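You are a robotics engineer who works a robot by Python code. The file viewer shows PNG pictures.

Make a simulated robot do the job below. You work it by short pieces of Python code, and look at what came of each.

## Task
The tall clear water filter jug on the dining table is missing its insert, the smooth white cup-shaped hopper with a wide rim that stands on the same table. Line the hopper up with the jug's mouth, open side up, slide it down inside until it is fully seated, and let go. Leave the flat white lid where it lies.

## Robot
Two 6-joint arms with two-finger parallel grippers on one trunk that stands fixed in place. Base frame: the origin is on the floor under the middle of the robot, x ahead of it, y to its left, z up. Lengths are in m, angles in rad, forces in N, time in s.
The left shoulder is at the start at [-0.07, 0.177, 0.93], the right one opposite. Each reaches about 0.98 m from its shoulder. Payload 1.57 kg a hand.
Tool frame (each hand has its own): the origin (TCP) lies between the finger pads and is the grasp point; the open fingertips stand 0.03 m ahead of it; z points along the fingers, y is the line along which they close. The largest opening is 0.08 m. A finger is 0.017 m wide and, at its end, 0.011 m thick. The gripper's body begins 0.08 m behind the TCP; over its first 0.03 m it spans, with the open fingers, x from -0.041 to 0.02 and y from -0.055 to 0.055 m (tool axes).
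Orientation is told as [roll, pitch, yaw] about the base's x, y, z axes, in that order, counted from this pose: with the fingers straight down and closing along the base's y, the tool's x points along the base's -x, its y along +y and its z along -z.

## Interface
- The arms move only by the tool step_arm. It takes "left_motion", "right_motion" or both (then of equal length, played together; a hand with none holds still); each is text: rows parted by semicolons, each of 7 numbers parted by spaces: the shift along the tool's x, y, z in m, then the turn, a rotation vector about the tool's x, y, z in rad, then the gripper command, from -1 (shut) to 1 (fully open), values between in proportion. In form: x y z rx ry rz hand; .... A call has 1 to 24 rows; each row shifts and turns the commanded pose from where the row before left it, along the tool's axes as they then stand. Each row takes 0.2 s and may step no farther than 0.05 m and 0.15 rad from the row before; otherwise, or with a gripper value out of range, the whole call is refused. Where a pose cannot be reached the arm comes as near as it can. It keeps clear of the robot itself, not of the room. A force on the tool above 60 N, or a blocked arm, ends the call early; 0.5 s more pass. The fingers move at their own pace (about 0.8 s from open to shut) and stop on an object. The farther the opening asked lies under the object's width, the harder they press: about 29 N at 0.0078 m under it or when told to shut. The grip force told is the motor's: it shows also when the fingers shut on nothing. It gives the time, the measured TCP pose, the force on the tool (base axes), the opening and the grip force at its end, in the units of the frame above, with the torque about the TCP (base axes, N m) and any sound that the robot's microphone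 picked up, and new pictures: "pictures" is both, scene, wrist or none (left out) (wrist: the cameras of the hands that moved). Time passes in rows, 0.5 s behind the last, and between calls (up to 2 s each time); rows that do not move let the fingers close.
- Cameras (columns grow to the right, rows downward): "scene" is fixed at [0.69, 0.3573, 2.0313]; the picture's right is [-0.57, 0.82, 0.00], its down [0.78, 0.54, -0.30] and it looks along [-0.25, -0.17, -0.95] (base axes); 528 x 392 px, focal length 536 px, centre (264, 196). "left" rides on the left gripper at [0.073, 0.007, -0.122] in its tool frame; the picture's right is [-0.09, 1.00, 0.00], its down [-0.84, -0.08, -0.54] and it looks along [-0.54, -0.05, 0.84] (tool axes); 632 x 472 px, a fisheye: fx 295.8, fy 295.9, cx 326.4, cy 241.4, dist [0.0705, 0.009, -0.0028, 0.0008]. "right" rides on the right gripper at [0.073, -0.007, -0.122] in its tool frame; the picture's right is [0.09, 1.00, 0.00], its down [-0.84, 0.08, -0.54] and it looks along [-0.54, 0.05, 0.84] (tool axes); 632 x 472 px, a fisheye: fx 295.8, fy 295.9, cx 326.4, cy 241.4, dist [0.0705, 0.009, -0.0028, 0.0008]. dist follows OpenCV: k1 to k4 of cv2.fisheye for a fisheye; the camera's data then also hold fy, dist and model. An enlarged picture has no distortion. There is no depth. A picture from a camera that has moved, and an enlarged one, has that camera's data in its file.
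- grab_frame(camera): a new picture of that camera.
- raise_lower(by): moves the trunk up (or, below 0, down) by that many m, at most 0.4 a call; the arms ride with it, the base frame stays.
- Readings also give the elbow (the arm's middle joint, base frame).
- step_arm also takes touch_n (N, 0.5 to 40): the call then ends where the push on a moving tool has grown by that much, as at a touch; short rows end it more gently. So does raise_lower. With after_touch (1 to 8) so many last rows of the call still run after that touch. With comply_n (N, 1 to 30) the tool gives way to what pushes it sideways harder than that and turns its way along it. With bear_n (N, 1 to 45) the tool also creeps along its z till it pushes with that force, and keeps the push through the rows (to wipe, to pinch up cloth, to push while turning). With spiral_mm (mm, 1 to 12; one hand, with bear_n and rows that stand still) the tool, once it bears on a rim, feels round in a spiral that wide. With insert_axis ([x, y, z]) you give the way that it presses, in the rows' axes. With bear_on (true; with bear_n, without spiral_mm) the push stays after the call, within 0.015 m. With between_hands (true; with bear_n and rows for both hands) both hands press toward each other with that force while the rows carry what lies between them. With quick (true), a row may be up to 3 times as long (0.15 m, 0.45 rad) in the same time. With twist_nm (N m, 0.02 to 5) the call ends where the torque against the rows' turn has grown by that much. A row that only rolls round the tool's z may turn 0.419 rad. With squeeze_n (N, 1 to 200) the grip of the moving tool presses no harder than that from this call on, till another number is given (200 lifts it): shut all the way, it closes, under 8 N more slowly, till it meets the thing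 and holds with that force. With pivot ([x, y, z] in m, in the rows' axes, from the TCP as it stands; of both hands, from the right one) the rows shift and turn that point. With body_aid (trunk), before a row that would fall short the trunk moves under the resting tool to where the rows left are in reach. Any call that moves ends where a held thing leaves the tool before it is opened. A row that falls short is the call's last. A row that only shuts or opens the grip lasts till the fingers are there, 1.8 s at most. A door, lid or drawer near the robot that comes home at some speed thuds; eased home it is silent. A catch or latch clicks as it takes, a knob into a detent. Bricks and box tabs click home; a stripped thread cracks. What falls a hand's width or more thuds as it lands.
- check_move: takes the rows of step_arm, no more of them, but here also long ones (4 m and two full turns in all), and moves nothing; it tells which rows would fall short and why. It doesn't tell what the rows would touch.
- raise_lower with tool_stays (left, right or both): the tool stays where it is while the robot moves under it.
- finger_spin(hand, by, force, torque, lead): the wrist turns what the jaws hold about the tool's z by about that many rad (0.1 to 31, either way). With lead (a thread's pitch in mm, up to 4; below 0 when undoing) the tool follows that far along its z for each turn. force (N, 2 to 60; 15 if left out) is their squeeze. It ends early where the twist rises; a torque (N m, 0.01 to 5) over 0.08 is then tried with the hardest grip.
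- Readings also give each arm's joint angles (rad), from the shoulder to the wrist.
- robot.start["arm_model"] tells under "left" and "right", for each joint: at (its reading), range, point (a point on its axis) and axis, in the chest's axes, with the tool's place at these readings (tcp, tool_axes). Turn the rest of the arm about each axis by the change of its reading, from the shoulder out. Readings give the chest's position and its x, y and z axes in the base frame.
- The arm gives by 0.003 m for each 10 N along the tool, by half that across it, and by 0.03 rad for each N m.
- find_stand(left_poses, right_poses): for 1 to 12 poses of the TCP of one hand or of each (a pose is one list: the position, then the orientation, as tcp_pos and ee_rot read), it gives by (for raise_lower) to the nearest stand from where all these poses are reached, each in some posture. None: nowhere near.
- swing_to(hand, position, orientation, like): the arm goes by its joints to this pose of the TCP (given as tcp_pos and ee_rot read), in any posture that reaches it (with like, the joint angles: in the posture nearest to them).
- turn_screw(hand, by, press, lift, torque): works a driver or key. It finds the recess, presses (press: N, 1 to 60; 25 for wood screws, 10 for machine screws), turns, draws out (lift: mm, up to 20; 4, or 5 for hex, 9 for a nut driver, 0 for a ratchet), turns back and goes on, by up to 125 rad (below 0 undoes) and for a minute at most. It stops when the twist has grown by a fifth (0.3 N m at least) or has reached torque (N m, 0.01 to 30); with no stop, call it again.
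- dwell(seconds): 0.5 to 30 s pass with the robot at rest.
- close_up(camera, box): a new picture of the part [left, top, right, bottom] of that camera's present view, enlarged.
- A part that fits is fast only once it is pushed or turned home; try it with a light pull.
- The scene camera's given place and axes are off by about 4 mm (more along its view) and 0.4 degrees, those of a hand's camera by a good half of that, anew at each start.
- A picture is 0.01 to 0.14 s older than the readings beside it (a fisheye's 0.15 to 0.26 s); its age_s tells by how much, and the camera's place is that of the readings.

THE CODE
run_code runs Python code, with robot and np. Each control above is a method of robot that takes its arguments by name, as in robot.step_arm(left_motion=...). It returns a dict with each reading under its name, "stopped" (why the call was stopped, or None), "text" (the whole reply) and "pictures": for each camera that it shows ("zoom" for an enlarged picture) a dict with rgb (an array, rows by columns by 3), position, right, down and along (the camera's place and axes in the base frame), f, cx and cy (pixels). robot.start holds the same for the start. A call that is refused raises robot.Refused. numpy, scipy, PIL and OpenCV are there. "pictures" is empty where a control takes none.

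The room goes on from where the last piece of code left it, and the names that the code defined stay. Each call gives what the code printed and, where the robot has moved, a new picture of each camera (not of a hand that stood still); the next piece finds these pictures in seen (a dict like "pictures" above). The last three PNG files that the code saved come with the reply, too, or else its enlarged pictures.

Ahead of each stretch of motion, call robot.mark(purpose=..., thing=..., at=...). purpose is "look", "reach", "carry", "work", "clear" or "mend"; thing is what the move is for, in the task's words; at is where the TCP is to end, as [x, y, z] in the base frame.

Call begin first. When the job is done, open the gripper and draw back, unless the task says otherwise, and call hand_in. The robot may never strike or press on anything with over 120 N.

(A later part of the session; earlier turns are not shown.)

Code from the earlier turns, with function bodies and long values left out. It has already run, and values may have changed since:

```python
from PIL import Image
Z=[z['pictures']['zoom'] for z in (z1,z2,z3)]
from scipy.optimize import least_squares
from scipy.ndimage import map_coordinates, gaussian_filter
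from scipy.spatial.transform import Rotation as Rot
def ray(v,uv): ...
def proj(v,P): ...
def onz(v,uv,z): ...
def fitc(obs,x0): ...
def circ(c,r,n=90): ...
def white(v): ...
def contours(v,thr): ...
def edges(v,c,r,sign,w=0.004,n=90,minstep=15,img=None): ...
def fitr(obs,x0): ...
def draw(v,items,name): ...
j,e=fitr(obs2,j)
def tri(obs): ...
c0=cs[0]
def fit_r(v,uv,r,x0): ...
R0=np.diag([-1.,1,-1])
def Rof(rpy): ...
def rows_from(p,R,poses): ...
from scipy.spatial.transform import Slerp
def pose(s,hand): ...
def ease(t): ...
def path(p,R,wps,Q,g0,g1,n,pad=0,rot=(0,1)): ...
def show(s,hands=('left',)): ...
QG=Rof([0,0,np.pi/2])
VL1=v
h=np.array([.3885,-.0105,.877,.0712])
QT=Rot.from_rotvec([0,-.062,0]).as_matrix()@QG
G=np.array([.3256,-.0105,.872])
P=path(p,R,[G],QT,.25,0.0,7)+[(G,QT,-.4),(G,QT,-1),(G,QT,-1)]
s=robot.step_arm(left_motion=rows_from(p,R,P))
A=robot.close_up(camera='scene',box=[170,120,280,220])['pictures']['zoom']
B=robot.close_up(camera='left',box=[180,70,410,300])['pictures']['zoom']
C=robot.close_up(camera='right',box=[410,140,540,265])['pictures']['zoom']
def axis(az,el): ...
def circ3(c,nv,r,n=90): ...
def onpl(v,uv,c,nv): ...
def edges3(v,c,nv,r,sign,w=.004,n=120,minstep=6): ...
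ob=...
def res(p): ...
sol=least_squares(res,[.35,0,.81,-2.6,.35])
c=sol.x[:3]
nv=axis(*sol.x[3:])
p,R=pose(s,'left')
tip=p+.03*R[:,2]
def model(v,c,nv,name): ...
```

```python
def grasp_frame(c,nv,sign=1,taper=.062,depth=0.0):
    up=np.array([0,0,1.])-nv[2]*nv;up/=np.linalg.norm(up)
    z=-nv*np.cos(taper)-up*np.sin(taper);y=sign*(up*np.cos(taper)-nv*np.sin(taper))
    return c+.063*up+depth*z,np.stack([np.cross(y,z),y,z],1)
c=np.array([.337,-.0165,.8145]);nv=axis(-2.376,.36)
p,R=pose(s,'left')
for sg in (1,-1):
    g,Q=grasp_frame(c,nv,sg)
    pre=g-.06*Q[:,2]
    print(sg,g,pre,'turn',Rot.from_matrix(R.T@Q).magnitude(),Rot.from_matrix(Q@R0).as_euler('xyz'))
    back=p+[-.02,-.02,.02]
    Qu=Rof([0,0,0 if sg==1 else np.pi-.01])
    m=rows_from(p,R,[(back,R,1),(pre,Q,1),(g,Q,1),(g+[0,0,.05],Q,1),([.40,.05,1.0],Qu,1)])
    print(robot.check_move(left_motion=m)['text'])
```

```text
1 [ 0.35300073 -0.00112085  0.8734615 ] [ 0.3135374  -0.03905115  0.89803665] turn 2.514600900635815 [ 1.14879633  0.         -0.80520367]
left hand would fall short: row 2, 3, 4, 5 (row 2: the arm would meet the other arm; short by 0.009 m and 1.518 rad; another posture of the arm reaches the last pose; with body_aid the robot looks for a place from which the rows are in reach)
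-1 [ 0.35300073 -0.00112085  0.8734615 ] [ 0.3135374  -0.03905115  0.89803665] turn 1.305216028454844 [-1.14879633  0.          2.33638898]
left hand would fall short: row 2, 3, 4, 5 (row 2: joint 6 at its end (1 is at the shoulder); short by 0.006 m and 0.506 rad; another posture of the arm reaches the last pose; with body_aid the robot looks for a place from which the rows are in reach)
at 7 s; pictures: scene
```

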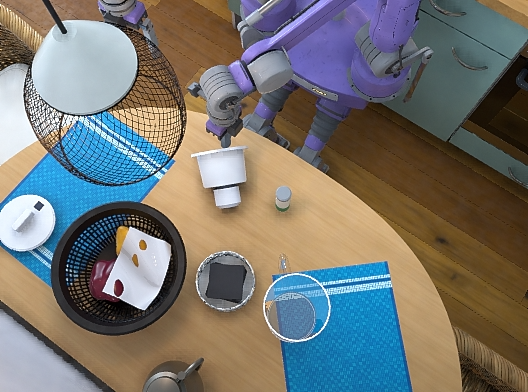

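```python
g,Q=grasp_frame(c,nv,1)
pre=g-.06*Q[:,2]
pr,Rr=pose(s,'right')
PL=path(p,R,[p+[-.017,-.024,.012],pre],Q,-1,1,24,rot=(0,1))
# flatter turn profile so that it fits the row limit
def trap(n,ramp):
    w=np.minimum(1,np.minimum(np.arange(1,n+1),np.arange(n,0,-1))/ramp);return np.cumsum(w)/w.sum()
sl=Slerp([0,1],Rot.from_matrix([R,Q]));sr=np.r_[0,0,trap(22,4)]
PP=path(p,R,[p+[-.017,-.024,.014],pre],Q,-1,1,12,pad=12)
PL=[(PP[i][0],sl(min(1,sr[i])).as_matrix(),-1+2*ease((i-11)/12)) for i in range(24)]
# clearance of the finger tips from the hopper's mouth plane along the way
for q,M,gg in PL[::2]+PL[-1:]:
    w=(gg+1)*.02+.011
    print(round(min(((q+M@[dx,dy,.03])-c)@nv for dx in(-.0085,.0085) for dy in(-w,w)),4),end=' ')
L=rows_from(p,R,PL)
Rm=rows_from(pr,Rr,path(pr,Rr,[[.35,-.37,1.0625]],Rof([0,0,.75]),1,1,10,pad=14))
print(robot.check_move(left_motion=L,right_motion=Rm)['text'])
m=rows_from(p,R,[(p+[-.017,-.024,.014],R,1),(pre,Q,1),(g,Q,1),(g+[0,0,.05],Q,1),([.40,.10,1.0],Rof([0,0,0]),1),([.498,.346,1.12],QT,1)])
mr=rows_from(pr,Rr,[([.35,-.37,1.0625],Rof([0,0,.75]),1)]*6)
print(robot.check_move(left_motion=m,right_motion=mr)['text'])
```

```text
0.0009 0.0094 0.0199 0.0279 0.0316 0.0318 0.031 0.0295 0.0268 0.0249 0.0249 0.0263 0.0268 every row is in reach
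every row is in reach
at 7 s; pictures: scene
```

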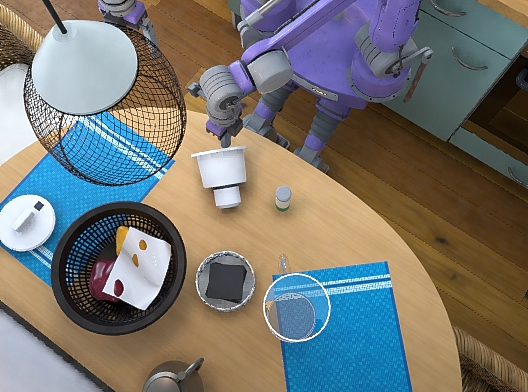

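```python
robot.mark(purpose='mend',thing='white hopper',at=pre.tolist())
s=robot.step_arm(left_motion=L,right_motion=Rm);show(s,('left','right'))
```

```text
t 11.8 stopped None
left tcp_pos [0.3149, -0.0408, 0.898]
left ee_rot [1.148, -0.004, -0.797]
left wrist_force [-0.6, -0.3, 0.1]
left wrist_torque [-0.01, 0.02, -0.01]
left width 0.0781
left grip_force 0.2
left joint angles [-1.005, 0.302, 0.0, 2.374, -1.276, 1.724, 0.18]
right tcp_pos [0.3508, -0.3693, 1.0626]
right ee_rot [0.0, 0.001, 0.751]
right wrist_force [-0.1, -0.3, -0.5]
right wrist_torque [-0.03, -0.01, 0.01]
right width 0.0802
right grip_force 0.0
right joint angles [0.499, -0.017, 0.0, 1.319, 0.084, 1.415, -1.258]
at 12 s; pictures: scene, right, left
```

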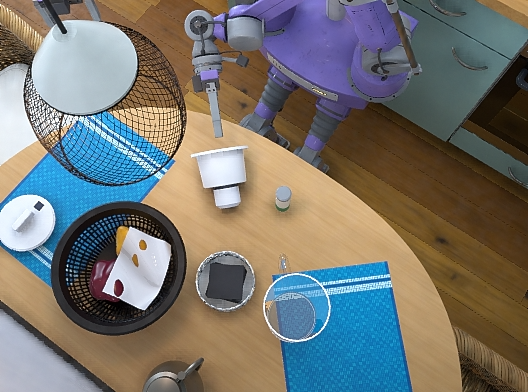

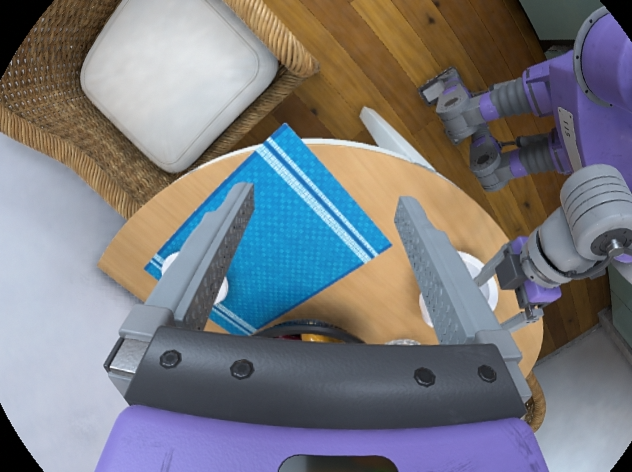

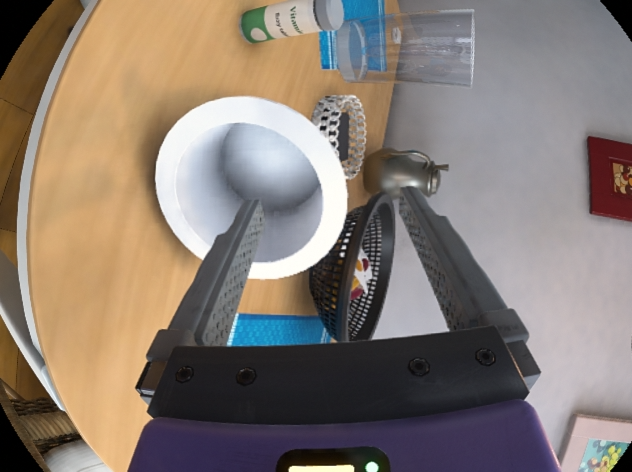

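```python
D=robot.close_up(camera='left',box=[140,80,370,300])['pictures']['zoom']
A2=robot.close_up(camera='scene',box=[170,120,280,220])['pictures']['zoom']
JS=robot.close_up(camera='left',box=[325,0,490,110])['pictures']['zoom']
def fitpose(obl,x0):
    def res(p):
        n_=axis(p[3],p[4])
        return np.concatenate([np.linalg.norm(onpl(v,uv,p[:3],n_)-p[:3],axis=1)-rr for v,uv,rr in obl])
    so=least_squares(res,x0,loss='cauchy',f_scale=.0005);return so.x,np.median(abs(so.fun))
def track(v,x0,ws=(.007,.003)):
    x=np.array(x0,float)
    for w in ws:
        n_=axis(*x[3:]);o=[(v,edges3(v,x[:3],n_,.0712,-1,w=w,minstep=8),.0712),(v,edges3(v,x[:3],n_,.055,1,w=w,minstep=3),.055)]
        x,e=fitpose(o,x)
    return x,e,o
x,e,o=track(D,[*c,-2.376,.36]);print(x,e,[len(k[1]) for k in o])
print(fitpose(o+ob,x))
model(D,x[:3],axis(*x[3:]),'a.png')
Image.fromarray(A2['rgb']).save('b.png')
draw(JS,[(proj(JS,circ(j[:3],j[3],40)),(255,0,0))],'c.png')
```

```text
[ 0.34451687 -0.02072129  0.81820825 -2.36329466  0.36098743] 0.00012690757798165808 [110, 106]
(array([ 0.3444539 , -0.02075011,  0.81824996, -2.36209657,  0.36031894]), np.float64(0.00014692124687808172))
at 12 s; pictures: a.png, b.png, c.png
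```

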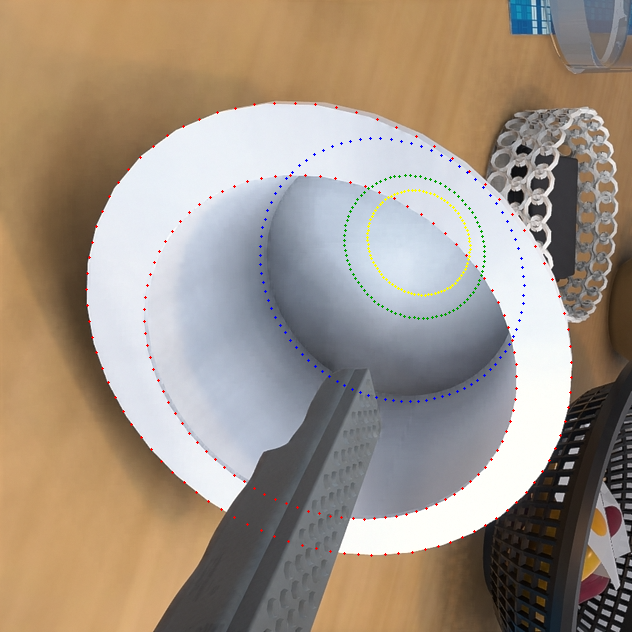

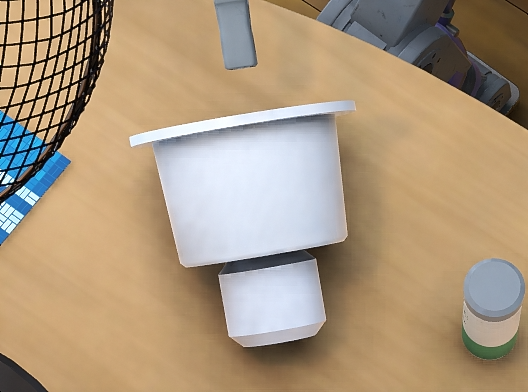

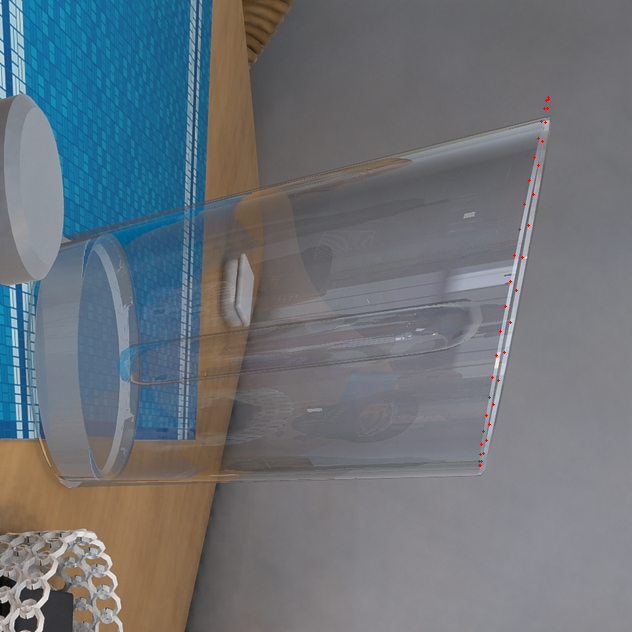

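```python
def corr(v,d):
    M=np.stack([v['right'],v['down'],v['along']],1);w=dict(v)
    w['position']=v['position']+M@d[:3];M2=M@Rot.from_rotvec(d[3:]).as_matrix()
    w['right'],w['down'],w['along']=M2.T;return w
def clean(v,cc,n_,r,sign,ws=(.006,.002),minstep=6):
    cc=np.array(cc,float)
    for w in ws:
        uv=edges3(v,cc,n_,r,sign,w=w,minstep=minstep)
        f=lambda p: np.linalg.norm(onpl(v,uv,p,n_)-p,axis=1)-r
        so=least_squares(f,cc,loss='cauchy',f_scale=.0005);cc=so.x
    return uv[abs(so.fun)<.0008]
up=np.array([0,0,1.]);nv=axis(-2.368,.358)
O=[]
for cam,v,cc in (('S',Z[0],h[:3]),('R',Z[2],h[:3]),('L',VL1,h[:3])):
    O+=[(cam,v,'h','ro',clean(v,cc,up,.0712,-1)),(cam,v,'h','ri',clean(v,cc,up,.055,1,minstep=4))]
O+=[('L',Z[3],'h','ro',c0[::8])]
for cam,v in (('S',Z[1]),('L',Z[4]),('R',Z[5])):
    O+=[(cam,v,'j','jo',clean(v,j[:3],up,.066,-1,ws=(.004,.002)))]
O+=[('L',B,'l','ri',clean(B,sol.x[:3],nv,.055,1,minstep=3)),('L',B,'l','ro',np.array(ob[0][1],float)),
    ('L',D,'l','ro',o[0][1]),('L',D,'l','ri',o[1][1]),('R',C,'l','ro',clean(C,c,nv,.0712,-1)),('R',C,'l','ri',clean(C,c,nv,.055,1,minstep=2))]
print([len(k[4]) for k in O])
def unpack(p):
    return dict(S=p[0:6],R=p[6:12],L=p[12:18]),dict(h=(p[18:21],up),j=(p[21:24],up),l=(p[24:27],axis(p[27],p[28]))),dict(ro=p[29],ri=p[30],jo=p[31])
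pB=np.array([0.3247,-0.0094,0.8725]);RB=Rof([-0.063,-0.004,1.57])
def bres(p):
    cam,obj,rad=unpack(p);r=[]
    for cm,v,ob_,rn,uv in O:
        cc,n_=obj[ob_];w=corr(v,cam[cm]);dist=np.linalg.norm(cc-w['position'])
        sig=(.0004+.001*dist*(cm!='S'))*np.sqrt(len(uv)/4)
        r.append((np.linalg.norm(onpl(w,uv,cc,n_)-cc,axis=1)-rad[rn])/sig)
    # jug silhouette from the side
    w=corr(JS,cam['L'])
    for uv in((550,118),(484,475)):
        d=ray(w,uv)[0];e_=obj['j'][0]-w['position'];t=(e_[:2]@d[:2])/(d[:2]@d[:2]);q=t*d-e_
        r.append([(np.linalg.norm(q[:2])-rad['jo'])/.0015,q[2]/.002])
    # flange ends in the scene view
    w=corr(A2,cam['S'])
    for uv in((129.5,136),(353.5,100.5)):
        d=ray(w,uv)[0];e_=obj['l'][0]-w['position'];q=(e_@d)*d-e_
        r.append([(np.linalg.norm(q)-rad['ro'])/.0007,q@obj['l'][1]/.0007])
    # seam of the shut fingers lies in the tool's plane y=0
    w=corr(B,cam['L'])
    for uv in((430,365),(440,600)):
        q=RB.T@(onpl(w,[uv],pB+RB@[.009,0,0],RB[:,0])[0]-pB)
        if p is P0: print('seam',q)
    for k,sp,sa in(('S',.004,.007),('R',.0025,.004),('L',.0025,.004)): r.append(cam[k]/np.r_[[sp]*3,[sa]*3])
    return np.concatenate(r)
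P0=np.r_[np.zeros(18),h[:3],j[:3],c,-2.368,.358,.0712,.055,.066];bres(P0)
so=least_squares(bres,P0+0,x_scale=.003);CAM,OBJ,RAD=unpack(so.x)
np.set_printoptions(precision=4,suppress=True);print(CAM,OBJ,RAD,so.cost)
print('sd',np.sqrt(np.diag(np.linalg.inv(so.jac.T@so.jac))))
```

```text
[118, 120, 119, 120, 108, 104, 84, 117, 87, 80, 95, 15, 110, 106, 82, 92]
seam [0.009      0.00503987 0.02627215]
seam [ 0.009       0.00446576 -0.05112985]
{'S': array([-0.0036, -0.0012, -0.0013, -0.0008,  0.0011, -0.0035]), 'R': array([-0.0001,  0.0015,  0.0027, -0.0004, -0.0018, -0.0035]), 'L': array([-0.0028, -0.    , -0.0024,  0.0028, -0.0006, -0.0022])} {'h': (array([ 0.3903, -0.0124,  0.88  ]), array([0., 0., 1.])), 'j': (array([0.5616, 0.3441, 0.9641]), array([0., 0., 1.])), 'l': (array([ 0.3392, -0.0217,  0.8179]), array([-0.6649, -0.6627,  0.3445]))} {'ro': np.float64(0.07069905286946902), 'ri': np.float64(0.05460331652599367), 'jo': np.float64(0.0661921944578011)} 24.226775831014375
sd [0.0032 0.0032 0.0028 0.0028 0.0027 0.0025 0.001  0.001  0.0015 0.0027
 0.0025 0.002  0.0007 0.0006 0.001  0.0023 0.0018 0.0015 0.0005 0.0003
 0.0008 0.0007 0.0006 0.0009 0.0006 0.0003 0.0008 0.0049 0.0054 0.0002
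 0.0002 0.0002]
at 12 s; pictures: none, as the robot has not moved
```

```python
c,nv=OBJ['l'];RO,RI=RAD['ro'],RAD['ri']
g,Q=grasp_frame(c,nv,1)
p,R=pose(s,'left')
mid=g-.016*Q[:,2]
robot.mark(purpose='mend',thing='white hopper',at=g.tolist())
s=robot.step_arm(left_motion=rows_from(p,R,path(p,R,[mid],Q,1,1,7)),touch_n=2.5);show(s)
def track(v,x0,ws=(.007,.003)):
    x=np.array(x0,float)
    for w in ws:
        n_=axis(*x[3:]);o=[(v,edges3(v,x[:3],n_,RO,-1,w=w,minstep=8),RO),(v,edges3(v,x[:3],n_,RI,1,w=w,minstep=3),RI)]
        x,e=fitpose(o,x)
    return x,e,o
def lookL(box=[90,80,380,360]): return corr(robot.close_up(camera='left',box=box)['pictures']['zoom'],CAM['L'])
xl=so.x[24:29].copy();print(xl)
v=lookL();x,e,o2=track(v,xl);print(x,e);model(v,x[:3],axis(*x[3:]),'a.png')
Image.fromarray(robot.close_up(camera='scene',box=[170,120,280,220])['pictures']['zoom']['rgb']).save('b.png')
```

```text
t 14.0 stopped None
left tcp_pos [0.343, -0.015, 0.8821]
left ee_rot [1.157, 0.0, -0.795]
left wrist_force [0.4, -0.5, -0.2]
left wrist_torque [-0.02, -0.02, 0.04]
left width 0.0781
left grip_force 0.0
left joint angles [-0.911, 0.33, 0.0, 2.414, -1.288, 1.641, 0.147]
[ 0.3392 -0.0217  0.8179 -2.3579  0.3517]
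[ 0.342  -0.0213  0.8159 -2.3551  0.3652] 9.556847707058169e-05
at 14 s; pictures: scene, left, a.png, b.png
```

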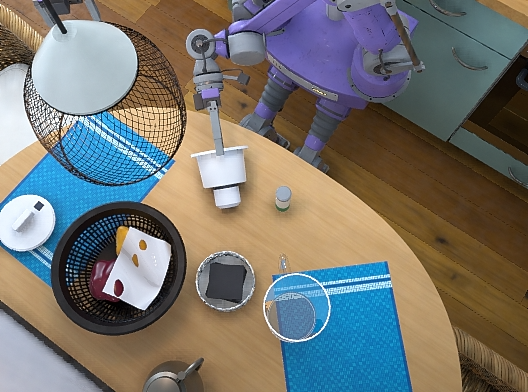

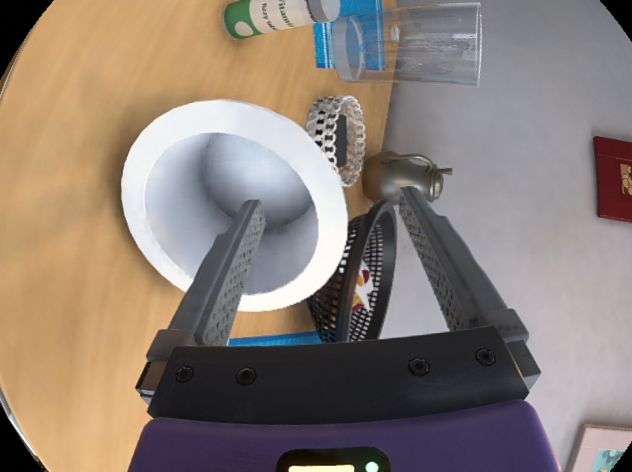

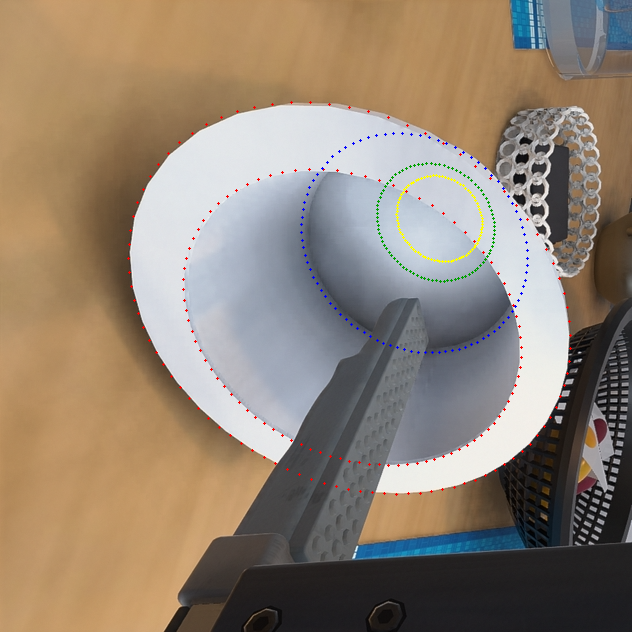

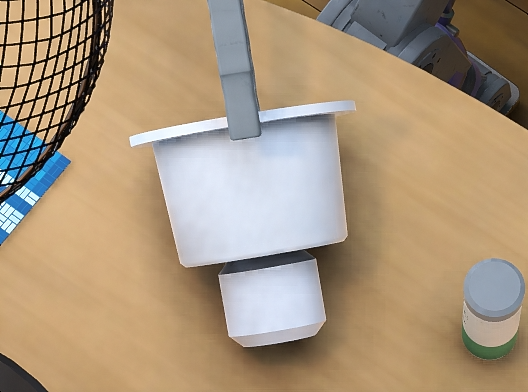

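```python
c=(x[:3]*2+xl[:3])/3;nv=axis(-2.356,.362)
g,Q=grasp_frame(c,nv,1,depth=.002)
p,R=pose(s,'left')
P=path(p,R,[g],Q,1,.2,5)+[(g,Q,-.2),(g,Q,-.45),(g,Q,-1),(g,Q,-1)]
robot.mark(purpose='mend',thing='white hopper',at=g.tolist())
s=robot.step_arm(left_motion=rows_from(p,R,P),squeeze_n=7);show(s)
v=lookL();x,e,o2=track(v,x);print(x,e);model(v,x[:3],axis(*x[3:]),'a.png')
Image.fromarray(robot.close_up(camera='scene',box=[170,120,280,220])['pictures']['zoom']['rgb']).save('b.png')
```

```text
t 18.6 stopped None
left tcp_pos [0.3582, -0.0043, 0.8754]
left ee_rot [1.147, 0.003, -0.785]
left wrist_force [-0.5, 0.0, 0.0]
left wrist_torque [0.02, -0.03, -0.01]
left width 0.0197
left grip_force 4.1
left joint angles [-0.864, 0.342, 0.0, 2.414, -1.274, 1.604, 0.136]
[ 0.3369 -0.0213  0.8175 -2.3528  0.3678] 0.00015091846499850833
at 19 s; pictures: scene, left, a.png, b.png
```

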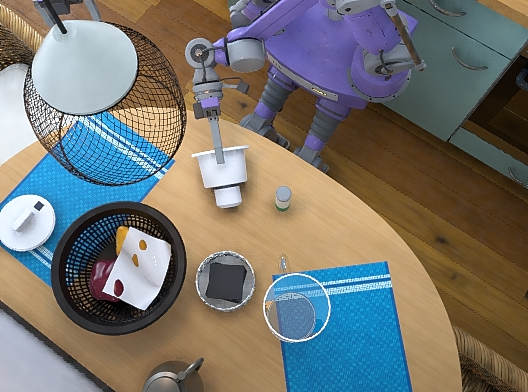

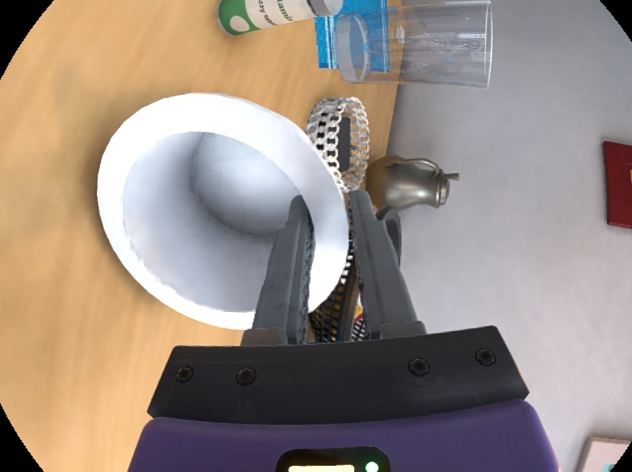

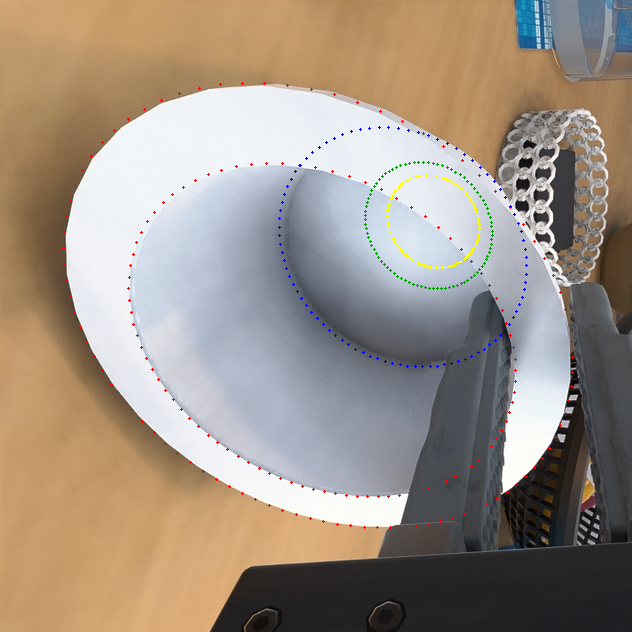

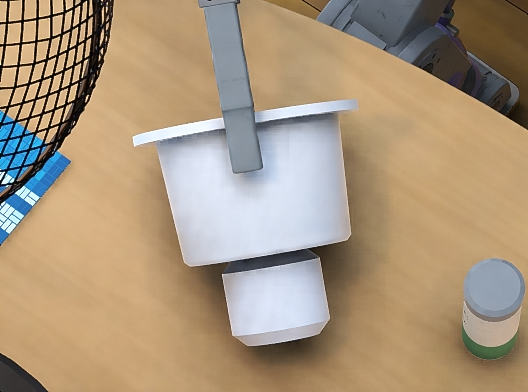

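```python
def inhand(s,x):
    p,R=pose(s,'left');return R.T@(x[:3]-p),R.T@axis(*x[3:])
print('in hand',inhand(s,x))
s=robot.step_arm(left_motion='0 0 0 0 0 0 -1',squeeze_n=14);show(s)
v=lookL();x,e,o2=track(v,x);print(x,e,'in hand',inhand(s,x));model(v,x[:3],axis(*x[3:]),'a.png')
Image.fromarray(robot.close_up(camera='left',box=[270,180,390,300])['pictures']['zoom']['rgb']).save('b.png')
```

```text
in hand (array([ 0.0028, -0.0639, -0.0009]), array([-0.0017, -0.056 , -0.9984]))
t 19.1 stopped None
left tcp_pos [0.3581, -0.0044, 0.8753]
left ee_rot [1.147, 0.005, -0.785]
left wrist_force [-1.3, -0.9, 0.5]
left wrist_torque [0.04, -0.03, 0.04]
left width 0.0192
left grip_force 13.8
left joint angles [-0.864, 0.342, 0.0, 2.414, -1.274, 1.604, 0.136]
[ 0.3369 -0.0214  0.8175 -2.3518  0.368 ] 0.0001352777008926942 in hand (array([ 0.0027, -0.0638, -0.0008]), array([-0.0019, -0.0557, -0.9984]))
at 19 s; pictures: scene, a.png, b.png
```

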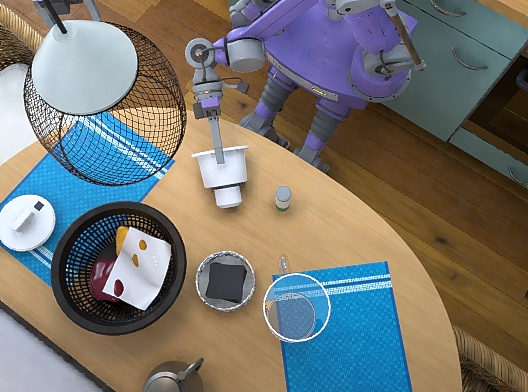

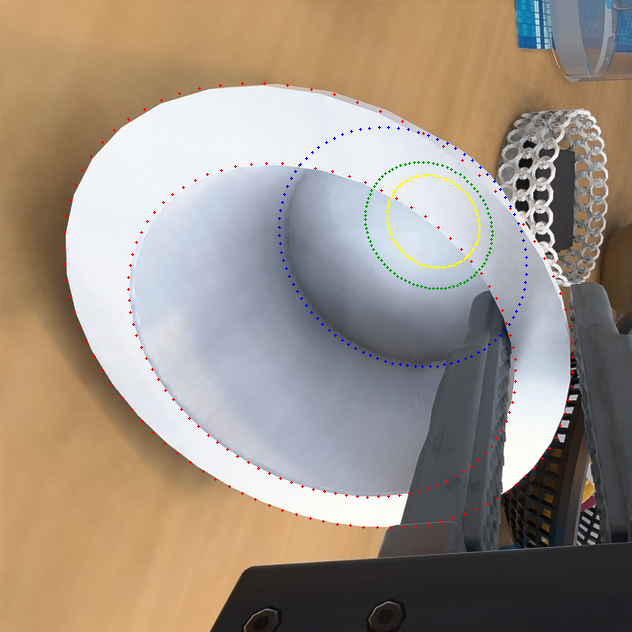

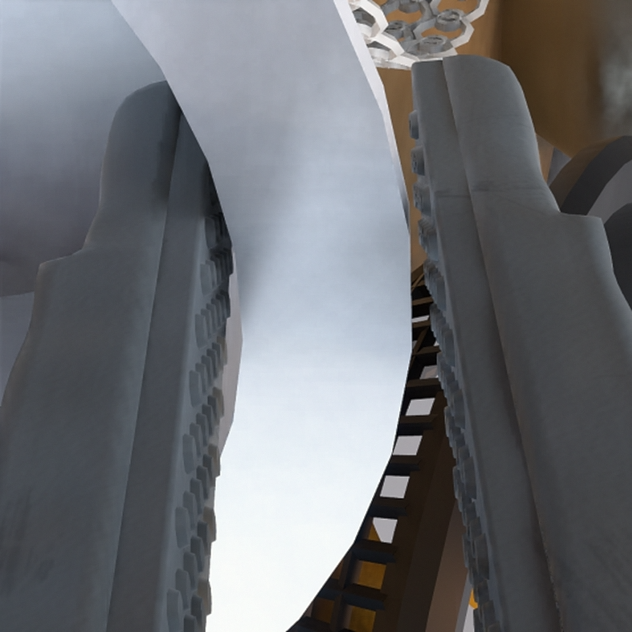

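```python
ch,nh=inhand(s,x)
def guess(s):
    p,R=pose(s,'left');n_=R@nh;return p+R@ch,n_
def track2(v,cc,n_,ws=(.007,.003)):
    e1=np.cross(n_,[0.01,1,0.02]);e1/=np.linalg.norm(e1);e2=np.cross(n_,e1)
    N=lambda q:(n_+q[3]*e1+q[4]*e2)/np.linalg.norm(n_+q[3]*e1+q[4]*e2)
    q=np.r_[cc,0,0]
    for w in ws:
        o=[(edges3(v,q[:3],N(q),RO,-1,w=w,minstep=8),RO),(edges3(v,q[:3],N(q),RI,1,w=w,minstep=3),RI)]
        so_=least_squares(lambda q:np.concatenate([np.linalg.norm(onpl(v,uv,q[:3],N(q))-q[:3],axis=1)-rr for uv,rr in o if len(uv)]),q,loss='cauchy',f_scale=.0005);q=so_.x
    return q[:3],N(q),np.median(abs(so_.fun))
def held(s):
    global ch,nh
    v=lookL();cc,n_,e=track2(v,*guess(s));p,R=pose(s,'left')
    ch,nh=R.T@(cc-p),R.T@n_
    print('mouth',cc,'axis',n_,'fit',round(e,5),'in hand',ch,nh);model(v,cc,n_,'a.png');return v,cc,n_
p,R=pose(s,'left');q=p+[0,0,.04]
robot.mark(purpose='mend',thing='white hopper',at=q.tolist())
s=robot.step_arm(left_motion=rows_from(p,R,path(p,R,[q],R,-1,-1,5)));show(s)
v,cc,n_=held(s)
```

```text
t 20.6 stopped None
left tcp_pos [0.3588, -0.0043, 0.9141]
left ee_rot [1.147, 0.004, -0.784]
left wrist_force [0.2, -0.6, -2.7]
left wrist_torque [-0.1, 0.06, -0.01]
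left width 0.0192
left grip_force 13.7
left joint angles [-0.876, 0.239, 0.0, 2.285, -1.274, 1.614, 0.141]
mouth [ 0.3376 -0.0198  0.8567] axis [-0.657  -0.6636  0.3577] fit 0.00013 in hand [ 0.0038 -0.063  -0.    ] [-0.002  -0.0579 -0.9983]
at 21 s; pictures: scene, left, a.png
```

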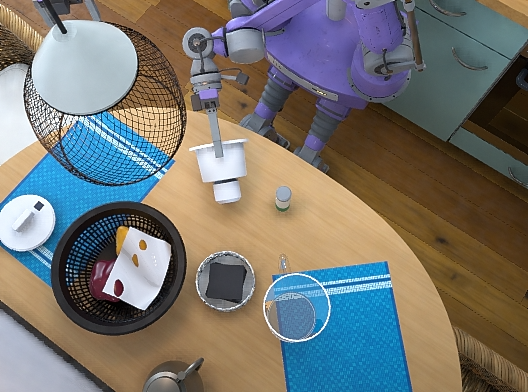

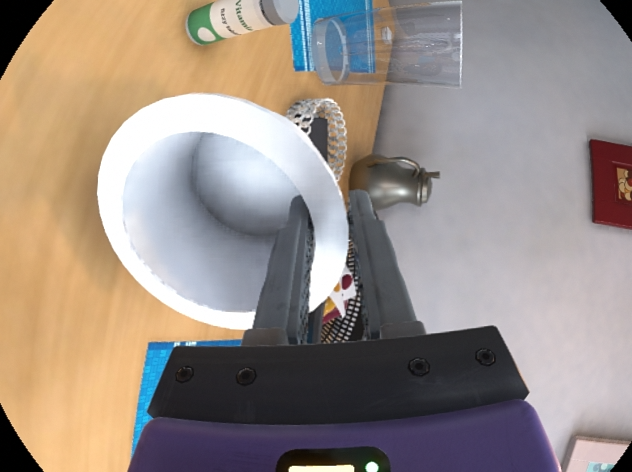

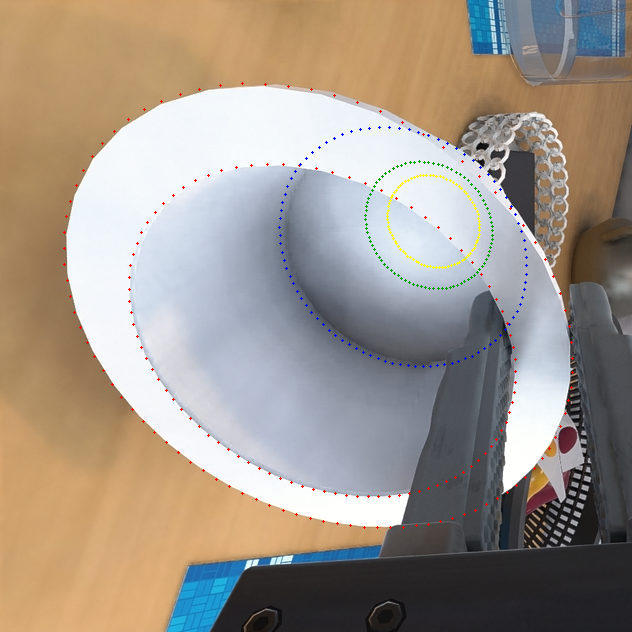

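```python
def epath(s,wps,rpy,n,g=-1,rot=(0,1)):
    p,R=pose(s,'left');e0=np.array(s['left_ee_rot'])
    P=path(p,R,wps,R,g,g,n)
    return [(P[i][0],Rof(e0+(np.array(rpy)-e0)*ease(((i+1)/n-rot[0])/(rot[1]-rot[0]))),g) for i in range(n)]
q=np.array([.37,.03,.935]);p,R=pose(s,'left')
L=rows_from(p,R,epath(s,[q],[-.058,0,-.2],16))
t_=robot.check_move(left_motion=L)['text'];print(t_)
if 'every row' in t_:
    robot.mark(purpose='mend',thing='white hopper',at=q.tolist())
    s=robot.step_arm(left_motion=L,squeeze_n=19);show(s)
    v,cc,n_=held(s)
```

```text
every row is in reach
t 24.3 stopped None
left tcp_pos [0.3696, 0.0301, 0.9355]
left ee_rot [-0.059, -0.001, -0.198]
left wrist_force [0.2, 0.4, -1.7]
left wrist_torque [0.07, -0.01, 0.0]
left width 0.0194
left grip_force 17.2
left joint angles [-0.326, 0.01, 0.0, 1.705, 0.002, 1.395, 0.124]
mouth [ 0.3548 -0.0301  0.9373] axis [ 0.0011 -0.0146  0.9999] fit 0.0001 in hand [ 0.0027 -0.0619  0.0018] [-0.005  -0.073  -0.9973]
at 24 s; pictures: scene, left, a.png
```

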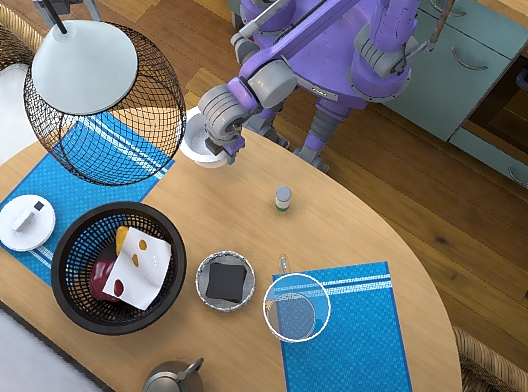

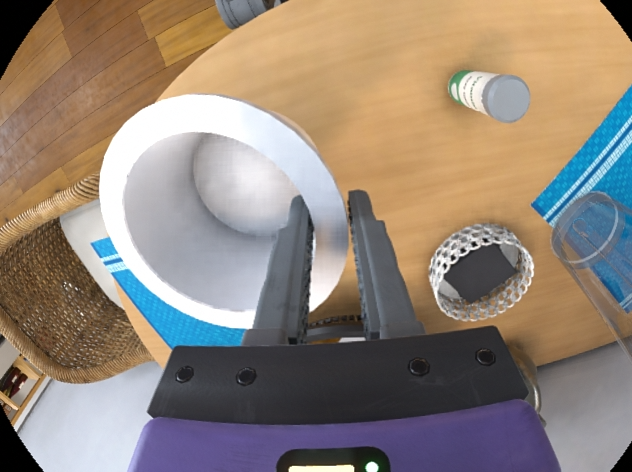

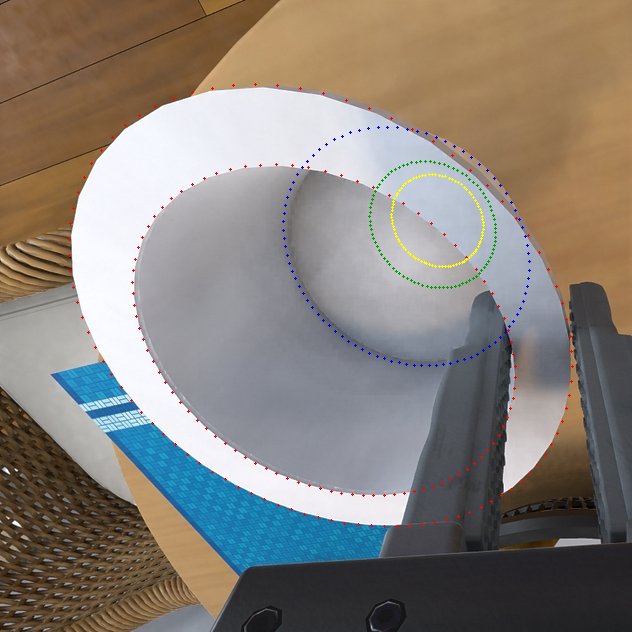

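```python
J=np.array([.5615,.3445,.965])
def upright(yaw):
    Q=Rof([0,0,yaw]);a=Q@nh;w=np.cross(a,up);return Rot.from_rotvec(w/np.linalg.norm(w)*np.arcsin(np.linalg.norm(w))).as_matrix()@Q
QJ=upright(1.57);rpy=Rot.from_matrix(QJ@R0).as_euler('xyz');print(rpy)
p,R=pose(s,'left');n=22;e0=np.array(s['left_ee_rot'])
Pc=path(p+R@ch,R,[[.37,.10,1.035],[.435,.245,1.116],J+[0,0,.158]],R,-1,-1,n)
P=[]
for i in range(n):
    M=Rof(e0+(rpy-e0)*ease((i+1)/n/.95));P.append((Pc[i][0]-M@ch,M,-1))
L=rows_from(p,R,P)
t_=robot.check_move(left_motion=L)['text'];print(t_)
if 'every row' in t_:
    robot.mark(purpose='carry',thing='white hopper',at=P[-1][0].tolist())
    s=robot.step_arm(left_motion=L);show(s)
    v,cc,n_=held(s)
    Image.fromarray(robot.close_up(camera='scene',box=[235,230,365,360])['pictures']['zoom']['rgb']).save('b.png')
```

```text
[-0.0731 -0.005   1.5702]
every row is in reach
t 29.2 stopped None
left tcp_pos [0.4992, 0.3462, 1.1197]
left ee_rot [-0.07, -0.007, 1.57]
left wrist_force [1.1, -0.4, -3.0]
left wrist_torque [0.01, 0.12, -0.02]
left width 0.0194
left grip_force 18.1
left joint angles [0.344, 0.463, 0.0, 0.908, 0.079, 1.335, 1.216]
mouth [0.5622 0.3437 1.1227] axis [0.0046 0.015  0.9999] fit 0.00013 in hand [ 0.0024 -0.063   0.0014] [-0.022  -0.0745 -0.997 ]
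at 29 s; pictures: scene, left, a.png, b.png
```

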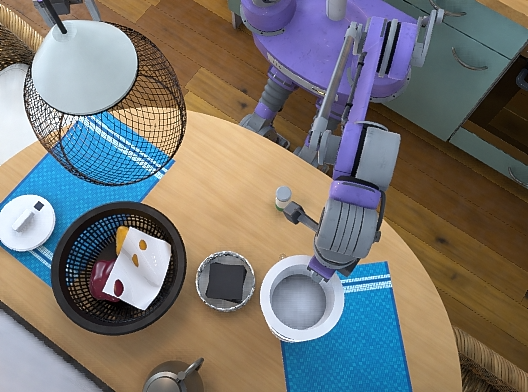

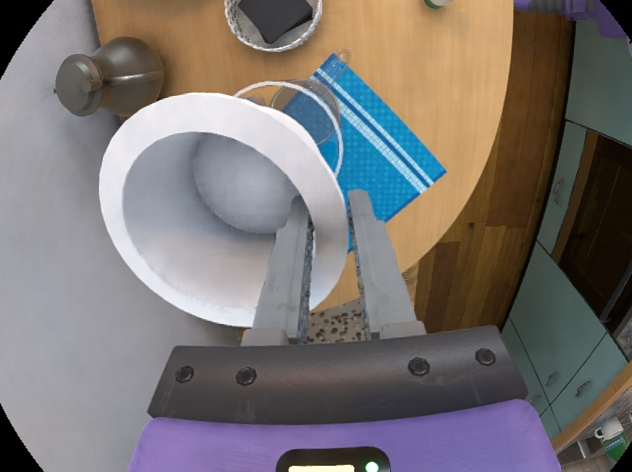

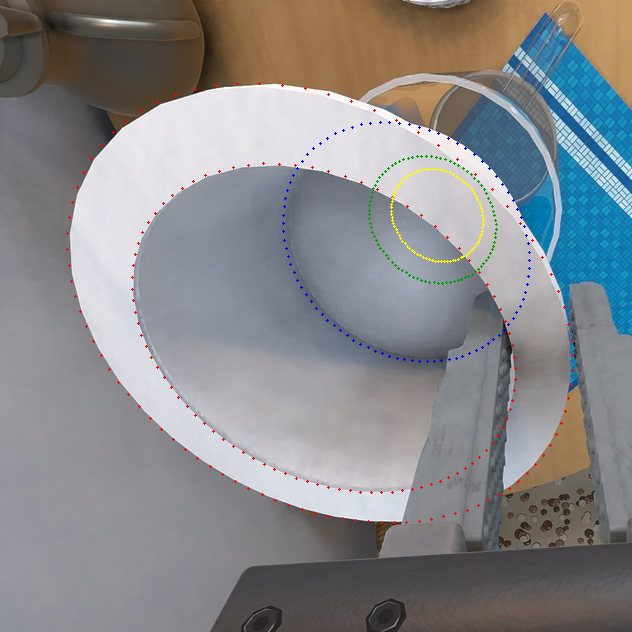

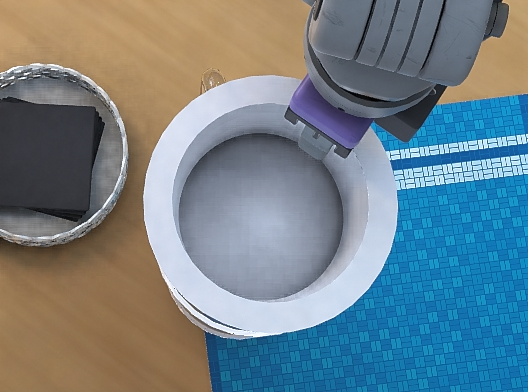

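```python
def fitxy(v,cc,r,sign,ws=(.005,.003),minstep=8):
    cc=np.array(cc,float)
    for w in ws:
        uv=edges3(v,cc,up,r,sign,w=w,minstep=minstep)
        so_=least_squares(lambda q:np.linalg.norm(onz(v,uv,cc[2])[:,:2]-q,axis=1)-r,cc[:2],loss='cauchy',f_scale=.0005);cc[:2]=so_.x
    return cc,len(uv),round(np.median(abs(so_.fun)),5)
vj=lookL([215,60,365,210])
print('jug, left cam',fitxy(vj,J,.0662,-1),fitxy(vj,J,.0627,1))
draw(vj,[(proj(vj,circ(J,.0662)),(255,0,0))],'a.png')
vs=corr(robot.close_up(camera='scene',box=[235,230,365,360])['pictures']['zoom'],CAM['S'])
print('hopper, scene',fitxy(vs,cc,RO,-1),'floor',fitxy(vs,cc-.078*n_,.0495,1,minstep=3))
print('jug, scene',fitxy(corr(Z[1],CAM['S']),J,.0662,-1))
```

```text
jug, left cam (array([0.564 , 0.3443, 0.965 ]), 51, np.float64(0.00013)) (array([0.564 , 0.3441, 0.965 ]), 50, np.float64(0.00015))
hopper, scene (array([0.5619, 0.3435, 1.1227]), 107, np.float64(0.00039)) floor (array([0.5609, 0.3426, 1.0447]), 119, np.float64(0.00032))
jug, scene (array([0.5617, 0.3441, 0.965 ]), 120, np.float64(0.00022))
at 29 s; pictures: a.png
```

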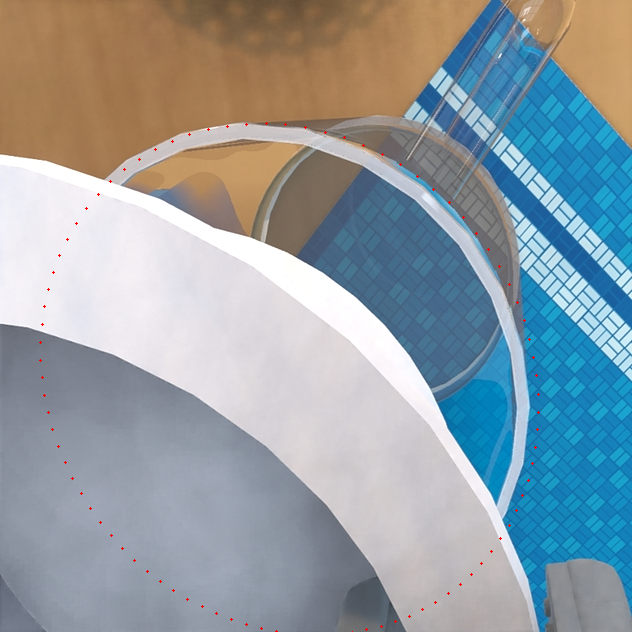

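```python
J=np.array([.5628,.3443,.965])
QJ=upright(1.57);p,R=pose(s,'left');q=J+[0,0,.055]-QJ@ch
robot.mark(purpose='carry',thing='white hopper',at=(J+[0,0,.005]-QJ@ch).tolist())
s=robot.step_arm(left_motion=rows_from(p,R,path(p,R,[[q[0],q[1],p[2]-.04],q],QJ,-1,-1,10,rot=(0,.5))));show(s)
v,cc,n_=held(s)
vs=corr(robot.close_up(camera='scene',box=[235,230,365,360])['pictures']['zoom'],CAM['S'])
print('hopper, scene',fitxy(vs,cc,RO,-1),'floor',fitxy(vs,cc-.078*n_,.0495,1,minstep=3))
Image.fromarray(vs['rgb']).save('b.png')
```

```text
t 31.4 stopped None
left tcp_pos [0.5008, 0.3487, 1.0176]
left ee_rot [-0.077, -0.017, 1.567]
left wrist_force [0.4, 0.1, -2.2]
left wrist_torque [0.01, 0.15, 0.02]
left width 0.0194
left grip_force 16.9
left joint angles [0.33, 0.33, 0.0, 1.328, 0.068, 1.325, 1.232]
mouth [0.5631 0.3458 1.0203] axis [-0.0009  0.0032  1.    ] fit 0.00014 in hand [ 0.0026 -0.0623  0.0021] [-0.0202 -0.076  -0.9969]
hopper, scene (array([0.5635, 0.3447, 1.0203]), 115, np.float64(0.00031)) floor (array([0.5629, 0.3447, 0.9423]), 116, np.float64(0.00034))
at 31 s; pictures: scene, left, a.png, b.png
```

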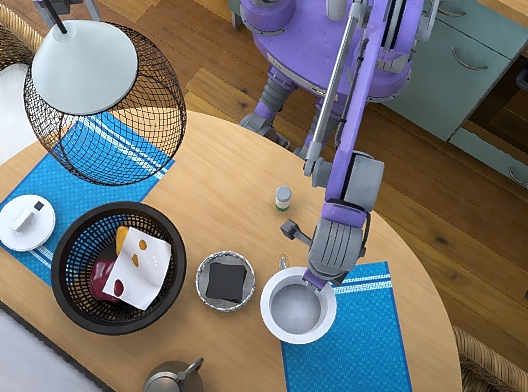

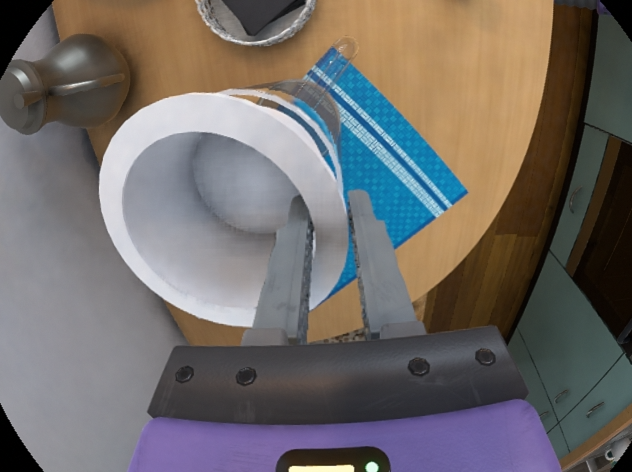

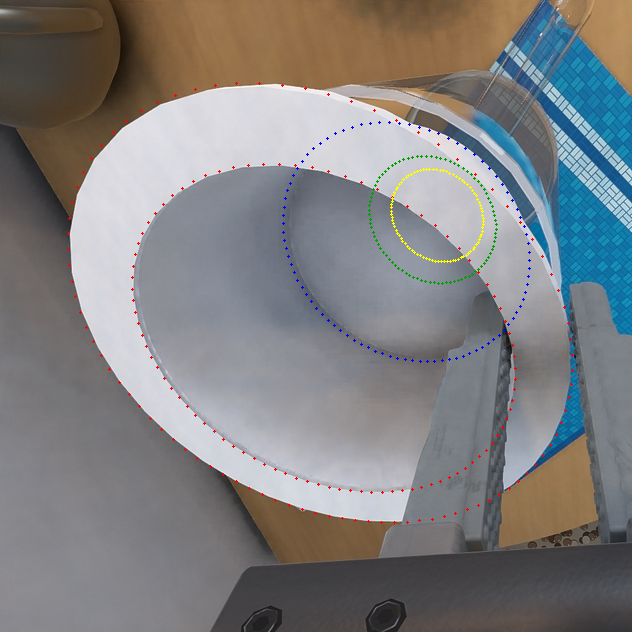

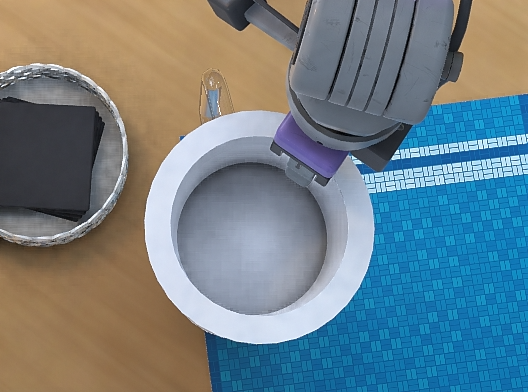

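```python
p,R=pose(s,'left');q=np.array([p[0]-.0017,p[1]-.001,.960])
robot.mark(purpose='carry',thing='white hopper',at=[q[0],q[1],.967])
P=[(np.array([q[0],q[1],z_]),R,-1) for z_ in (1.005,.995,.985,.977,.973,.970,.968,.966,.964,.962,.960)]
s=robot.step_arm(left_motion=rows_from(p,R,P),touch_n=5);show(s)
v,cc,n_=held(s)
vs=corr(robot.close_up(camera='scene',box=[235,230,365,360])['pictures']['zoom'],CAM['S'])
print('hopper, scene',fitxy(vs,cc,RO,-1),'floor',fitxy(vs,cc-.078*n_,.0495,1,minstep=3))
Image.fromarray(vs['rgb']).save('b.png')
Image.fromarray(robot.grab_frame(camera='right')['pictures']['right']['rgb']).save('c.png')
```

```text
t 34.5 stopped stopped in row 9 (left hand): the force on the tool changed by as much as was asked; the commanded pose now lies on the row's line, as far along as the tool got
left tcp_pos [0.4974, 0.3459, 0.9706]
left ee_rot [-0.079, -0.017, 1.567]
left wrist_force [0.0, 0.6, 0.7]
left wrist_torque [-0.01, 0.05, 0.03]
left width 0.0194
left grip_force 17.4
left joint angles [0.323, 0.321, 0.0, 1.487, 0.066, 1.321, 1.239]
mouth [0.561  0.3446 0.9711] axis [-0.0055  0.0006  1.    ] fit 0.00014 in hand [ 0.001  -0.0635  0.0045] [-0.0176 -0.0734 -0.9971]
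hopper, scene (array([0.561 , 0.3433, 0.9711]), 112, np.float64(0.00039)) floor (array([0.5605, 0.3436, 0.8931]), 115, np.float64(0.00033))
at 34 s; pictures: scene, left, a.png, b.png, c.png
```

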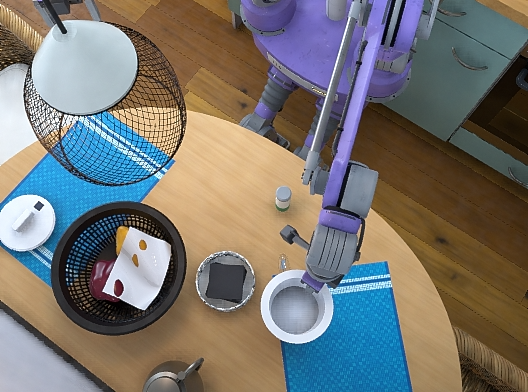

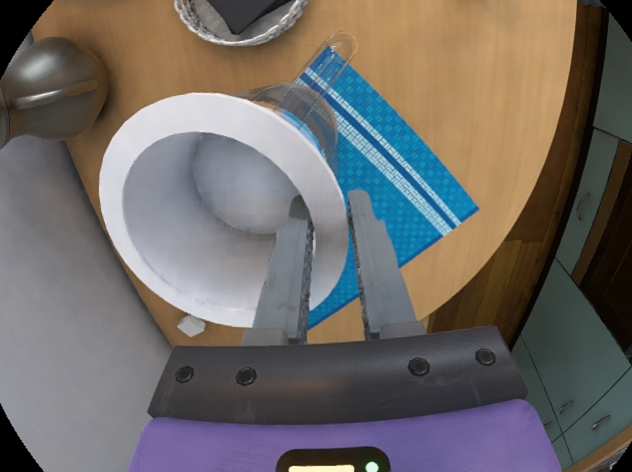

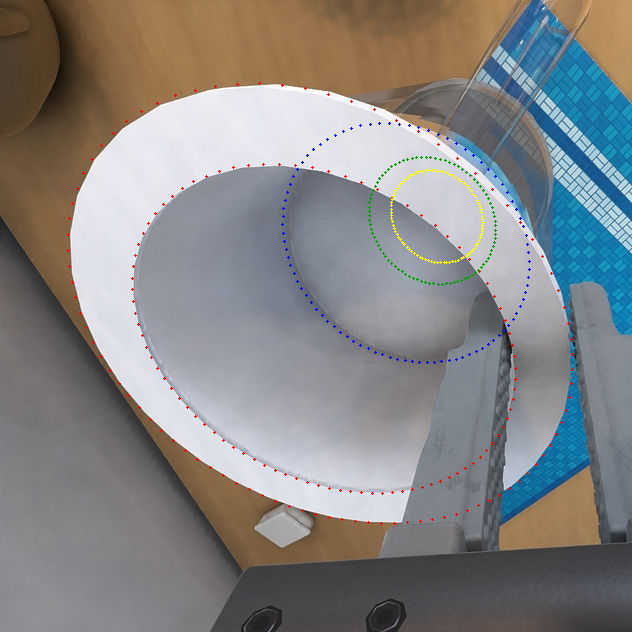

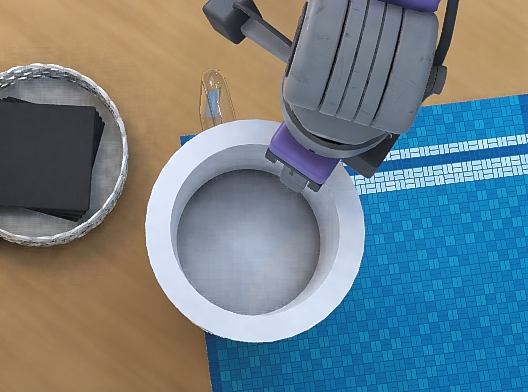

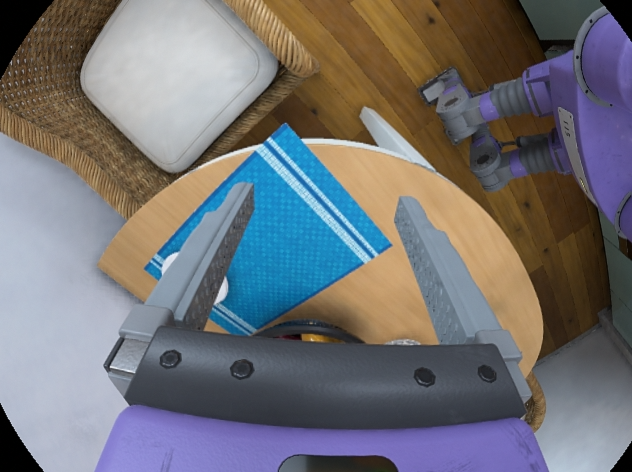

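```python
p,R=pose(s,'left');q=p+[-.085,0,.10]
P=[(p,R,-.2),(p,R,.8)]+path(p,R,[p+[-.003,0,.055],q],R,.8,1,11)
robot.mark(purpose='clear',thing='white hopper',at=q.tolist())
s=robot.step_arm(left_motion=rows_from(p,R,P));show(s);print([l for l in s['text'].split('\n') if 'sound' in l])
v=lookL([70,60,330,300]);cf,nf,e=track2(v,cc,up);print('mouth',cf,nf,e);model(v,cf,nf,'a.png')
Image.fromarray(v['rgb']).save('a.png')
vs=corr(robot.close_up(camera='scene',box=[245,245,355,355])['pictures']['zoom'],CAM['S'])
print('hopper, scene',fitxy(vs,cf,RO,-1),'floor',fitxy(vs,cf-.078*nf,.0495,1,minstep=3))
Image.fromarray(vs['rgb']).save('b.png')
```

```text
t 38.2 stopped None
left tcp_pos [0.4148, 0.3458, 1.0688]
left ee_rot [-0.081, -0.016, 1.572]
left wrist_force [-0.3, -0.2, 0.1]
left wrist_torque [0.04, -0.02, -0.02]
left width 0.0792
left grip_force 0.1
left joint angles [0.396, 0.077, 0.0, 1.269, 0.086, 1.326, 1.168]
[]
mouth [0.5611 0.3454 0.9731] [-0.0074 -0.0015  1.    ] 0.00011760001702459943
hopper, scene (array([0.5609, 0.3434, 0.9731]), 120, np.float64(0.0003)) floor (array([0.5608, 0.3437, 0.8951]), 120, np.float64(0.00023))
at 38 s; pictures: scene, left, a.png, b.png
```

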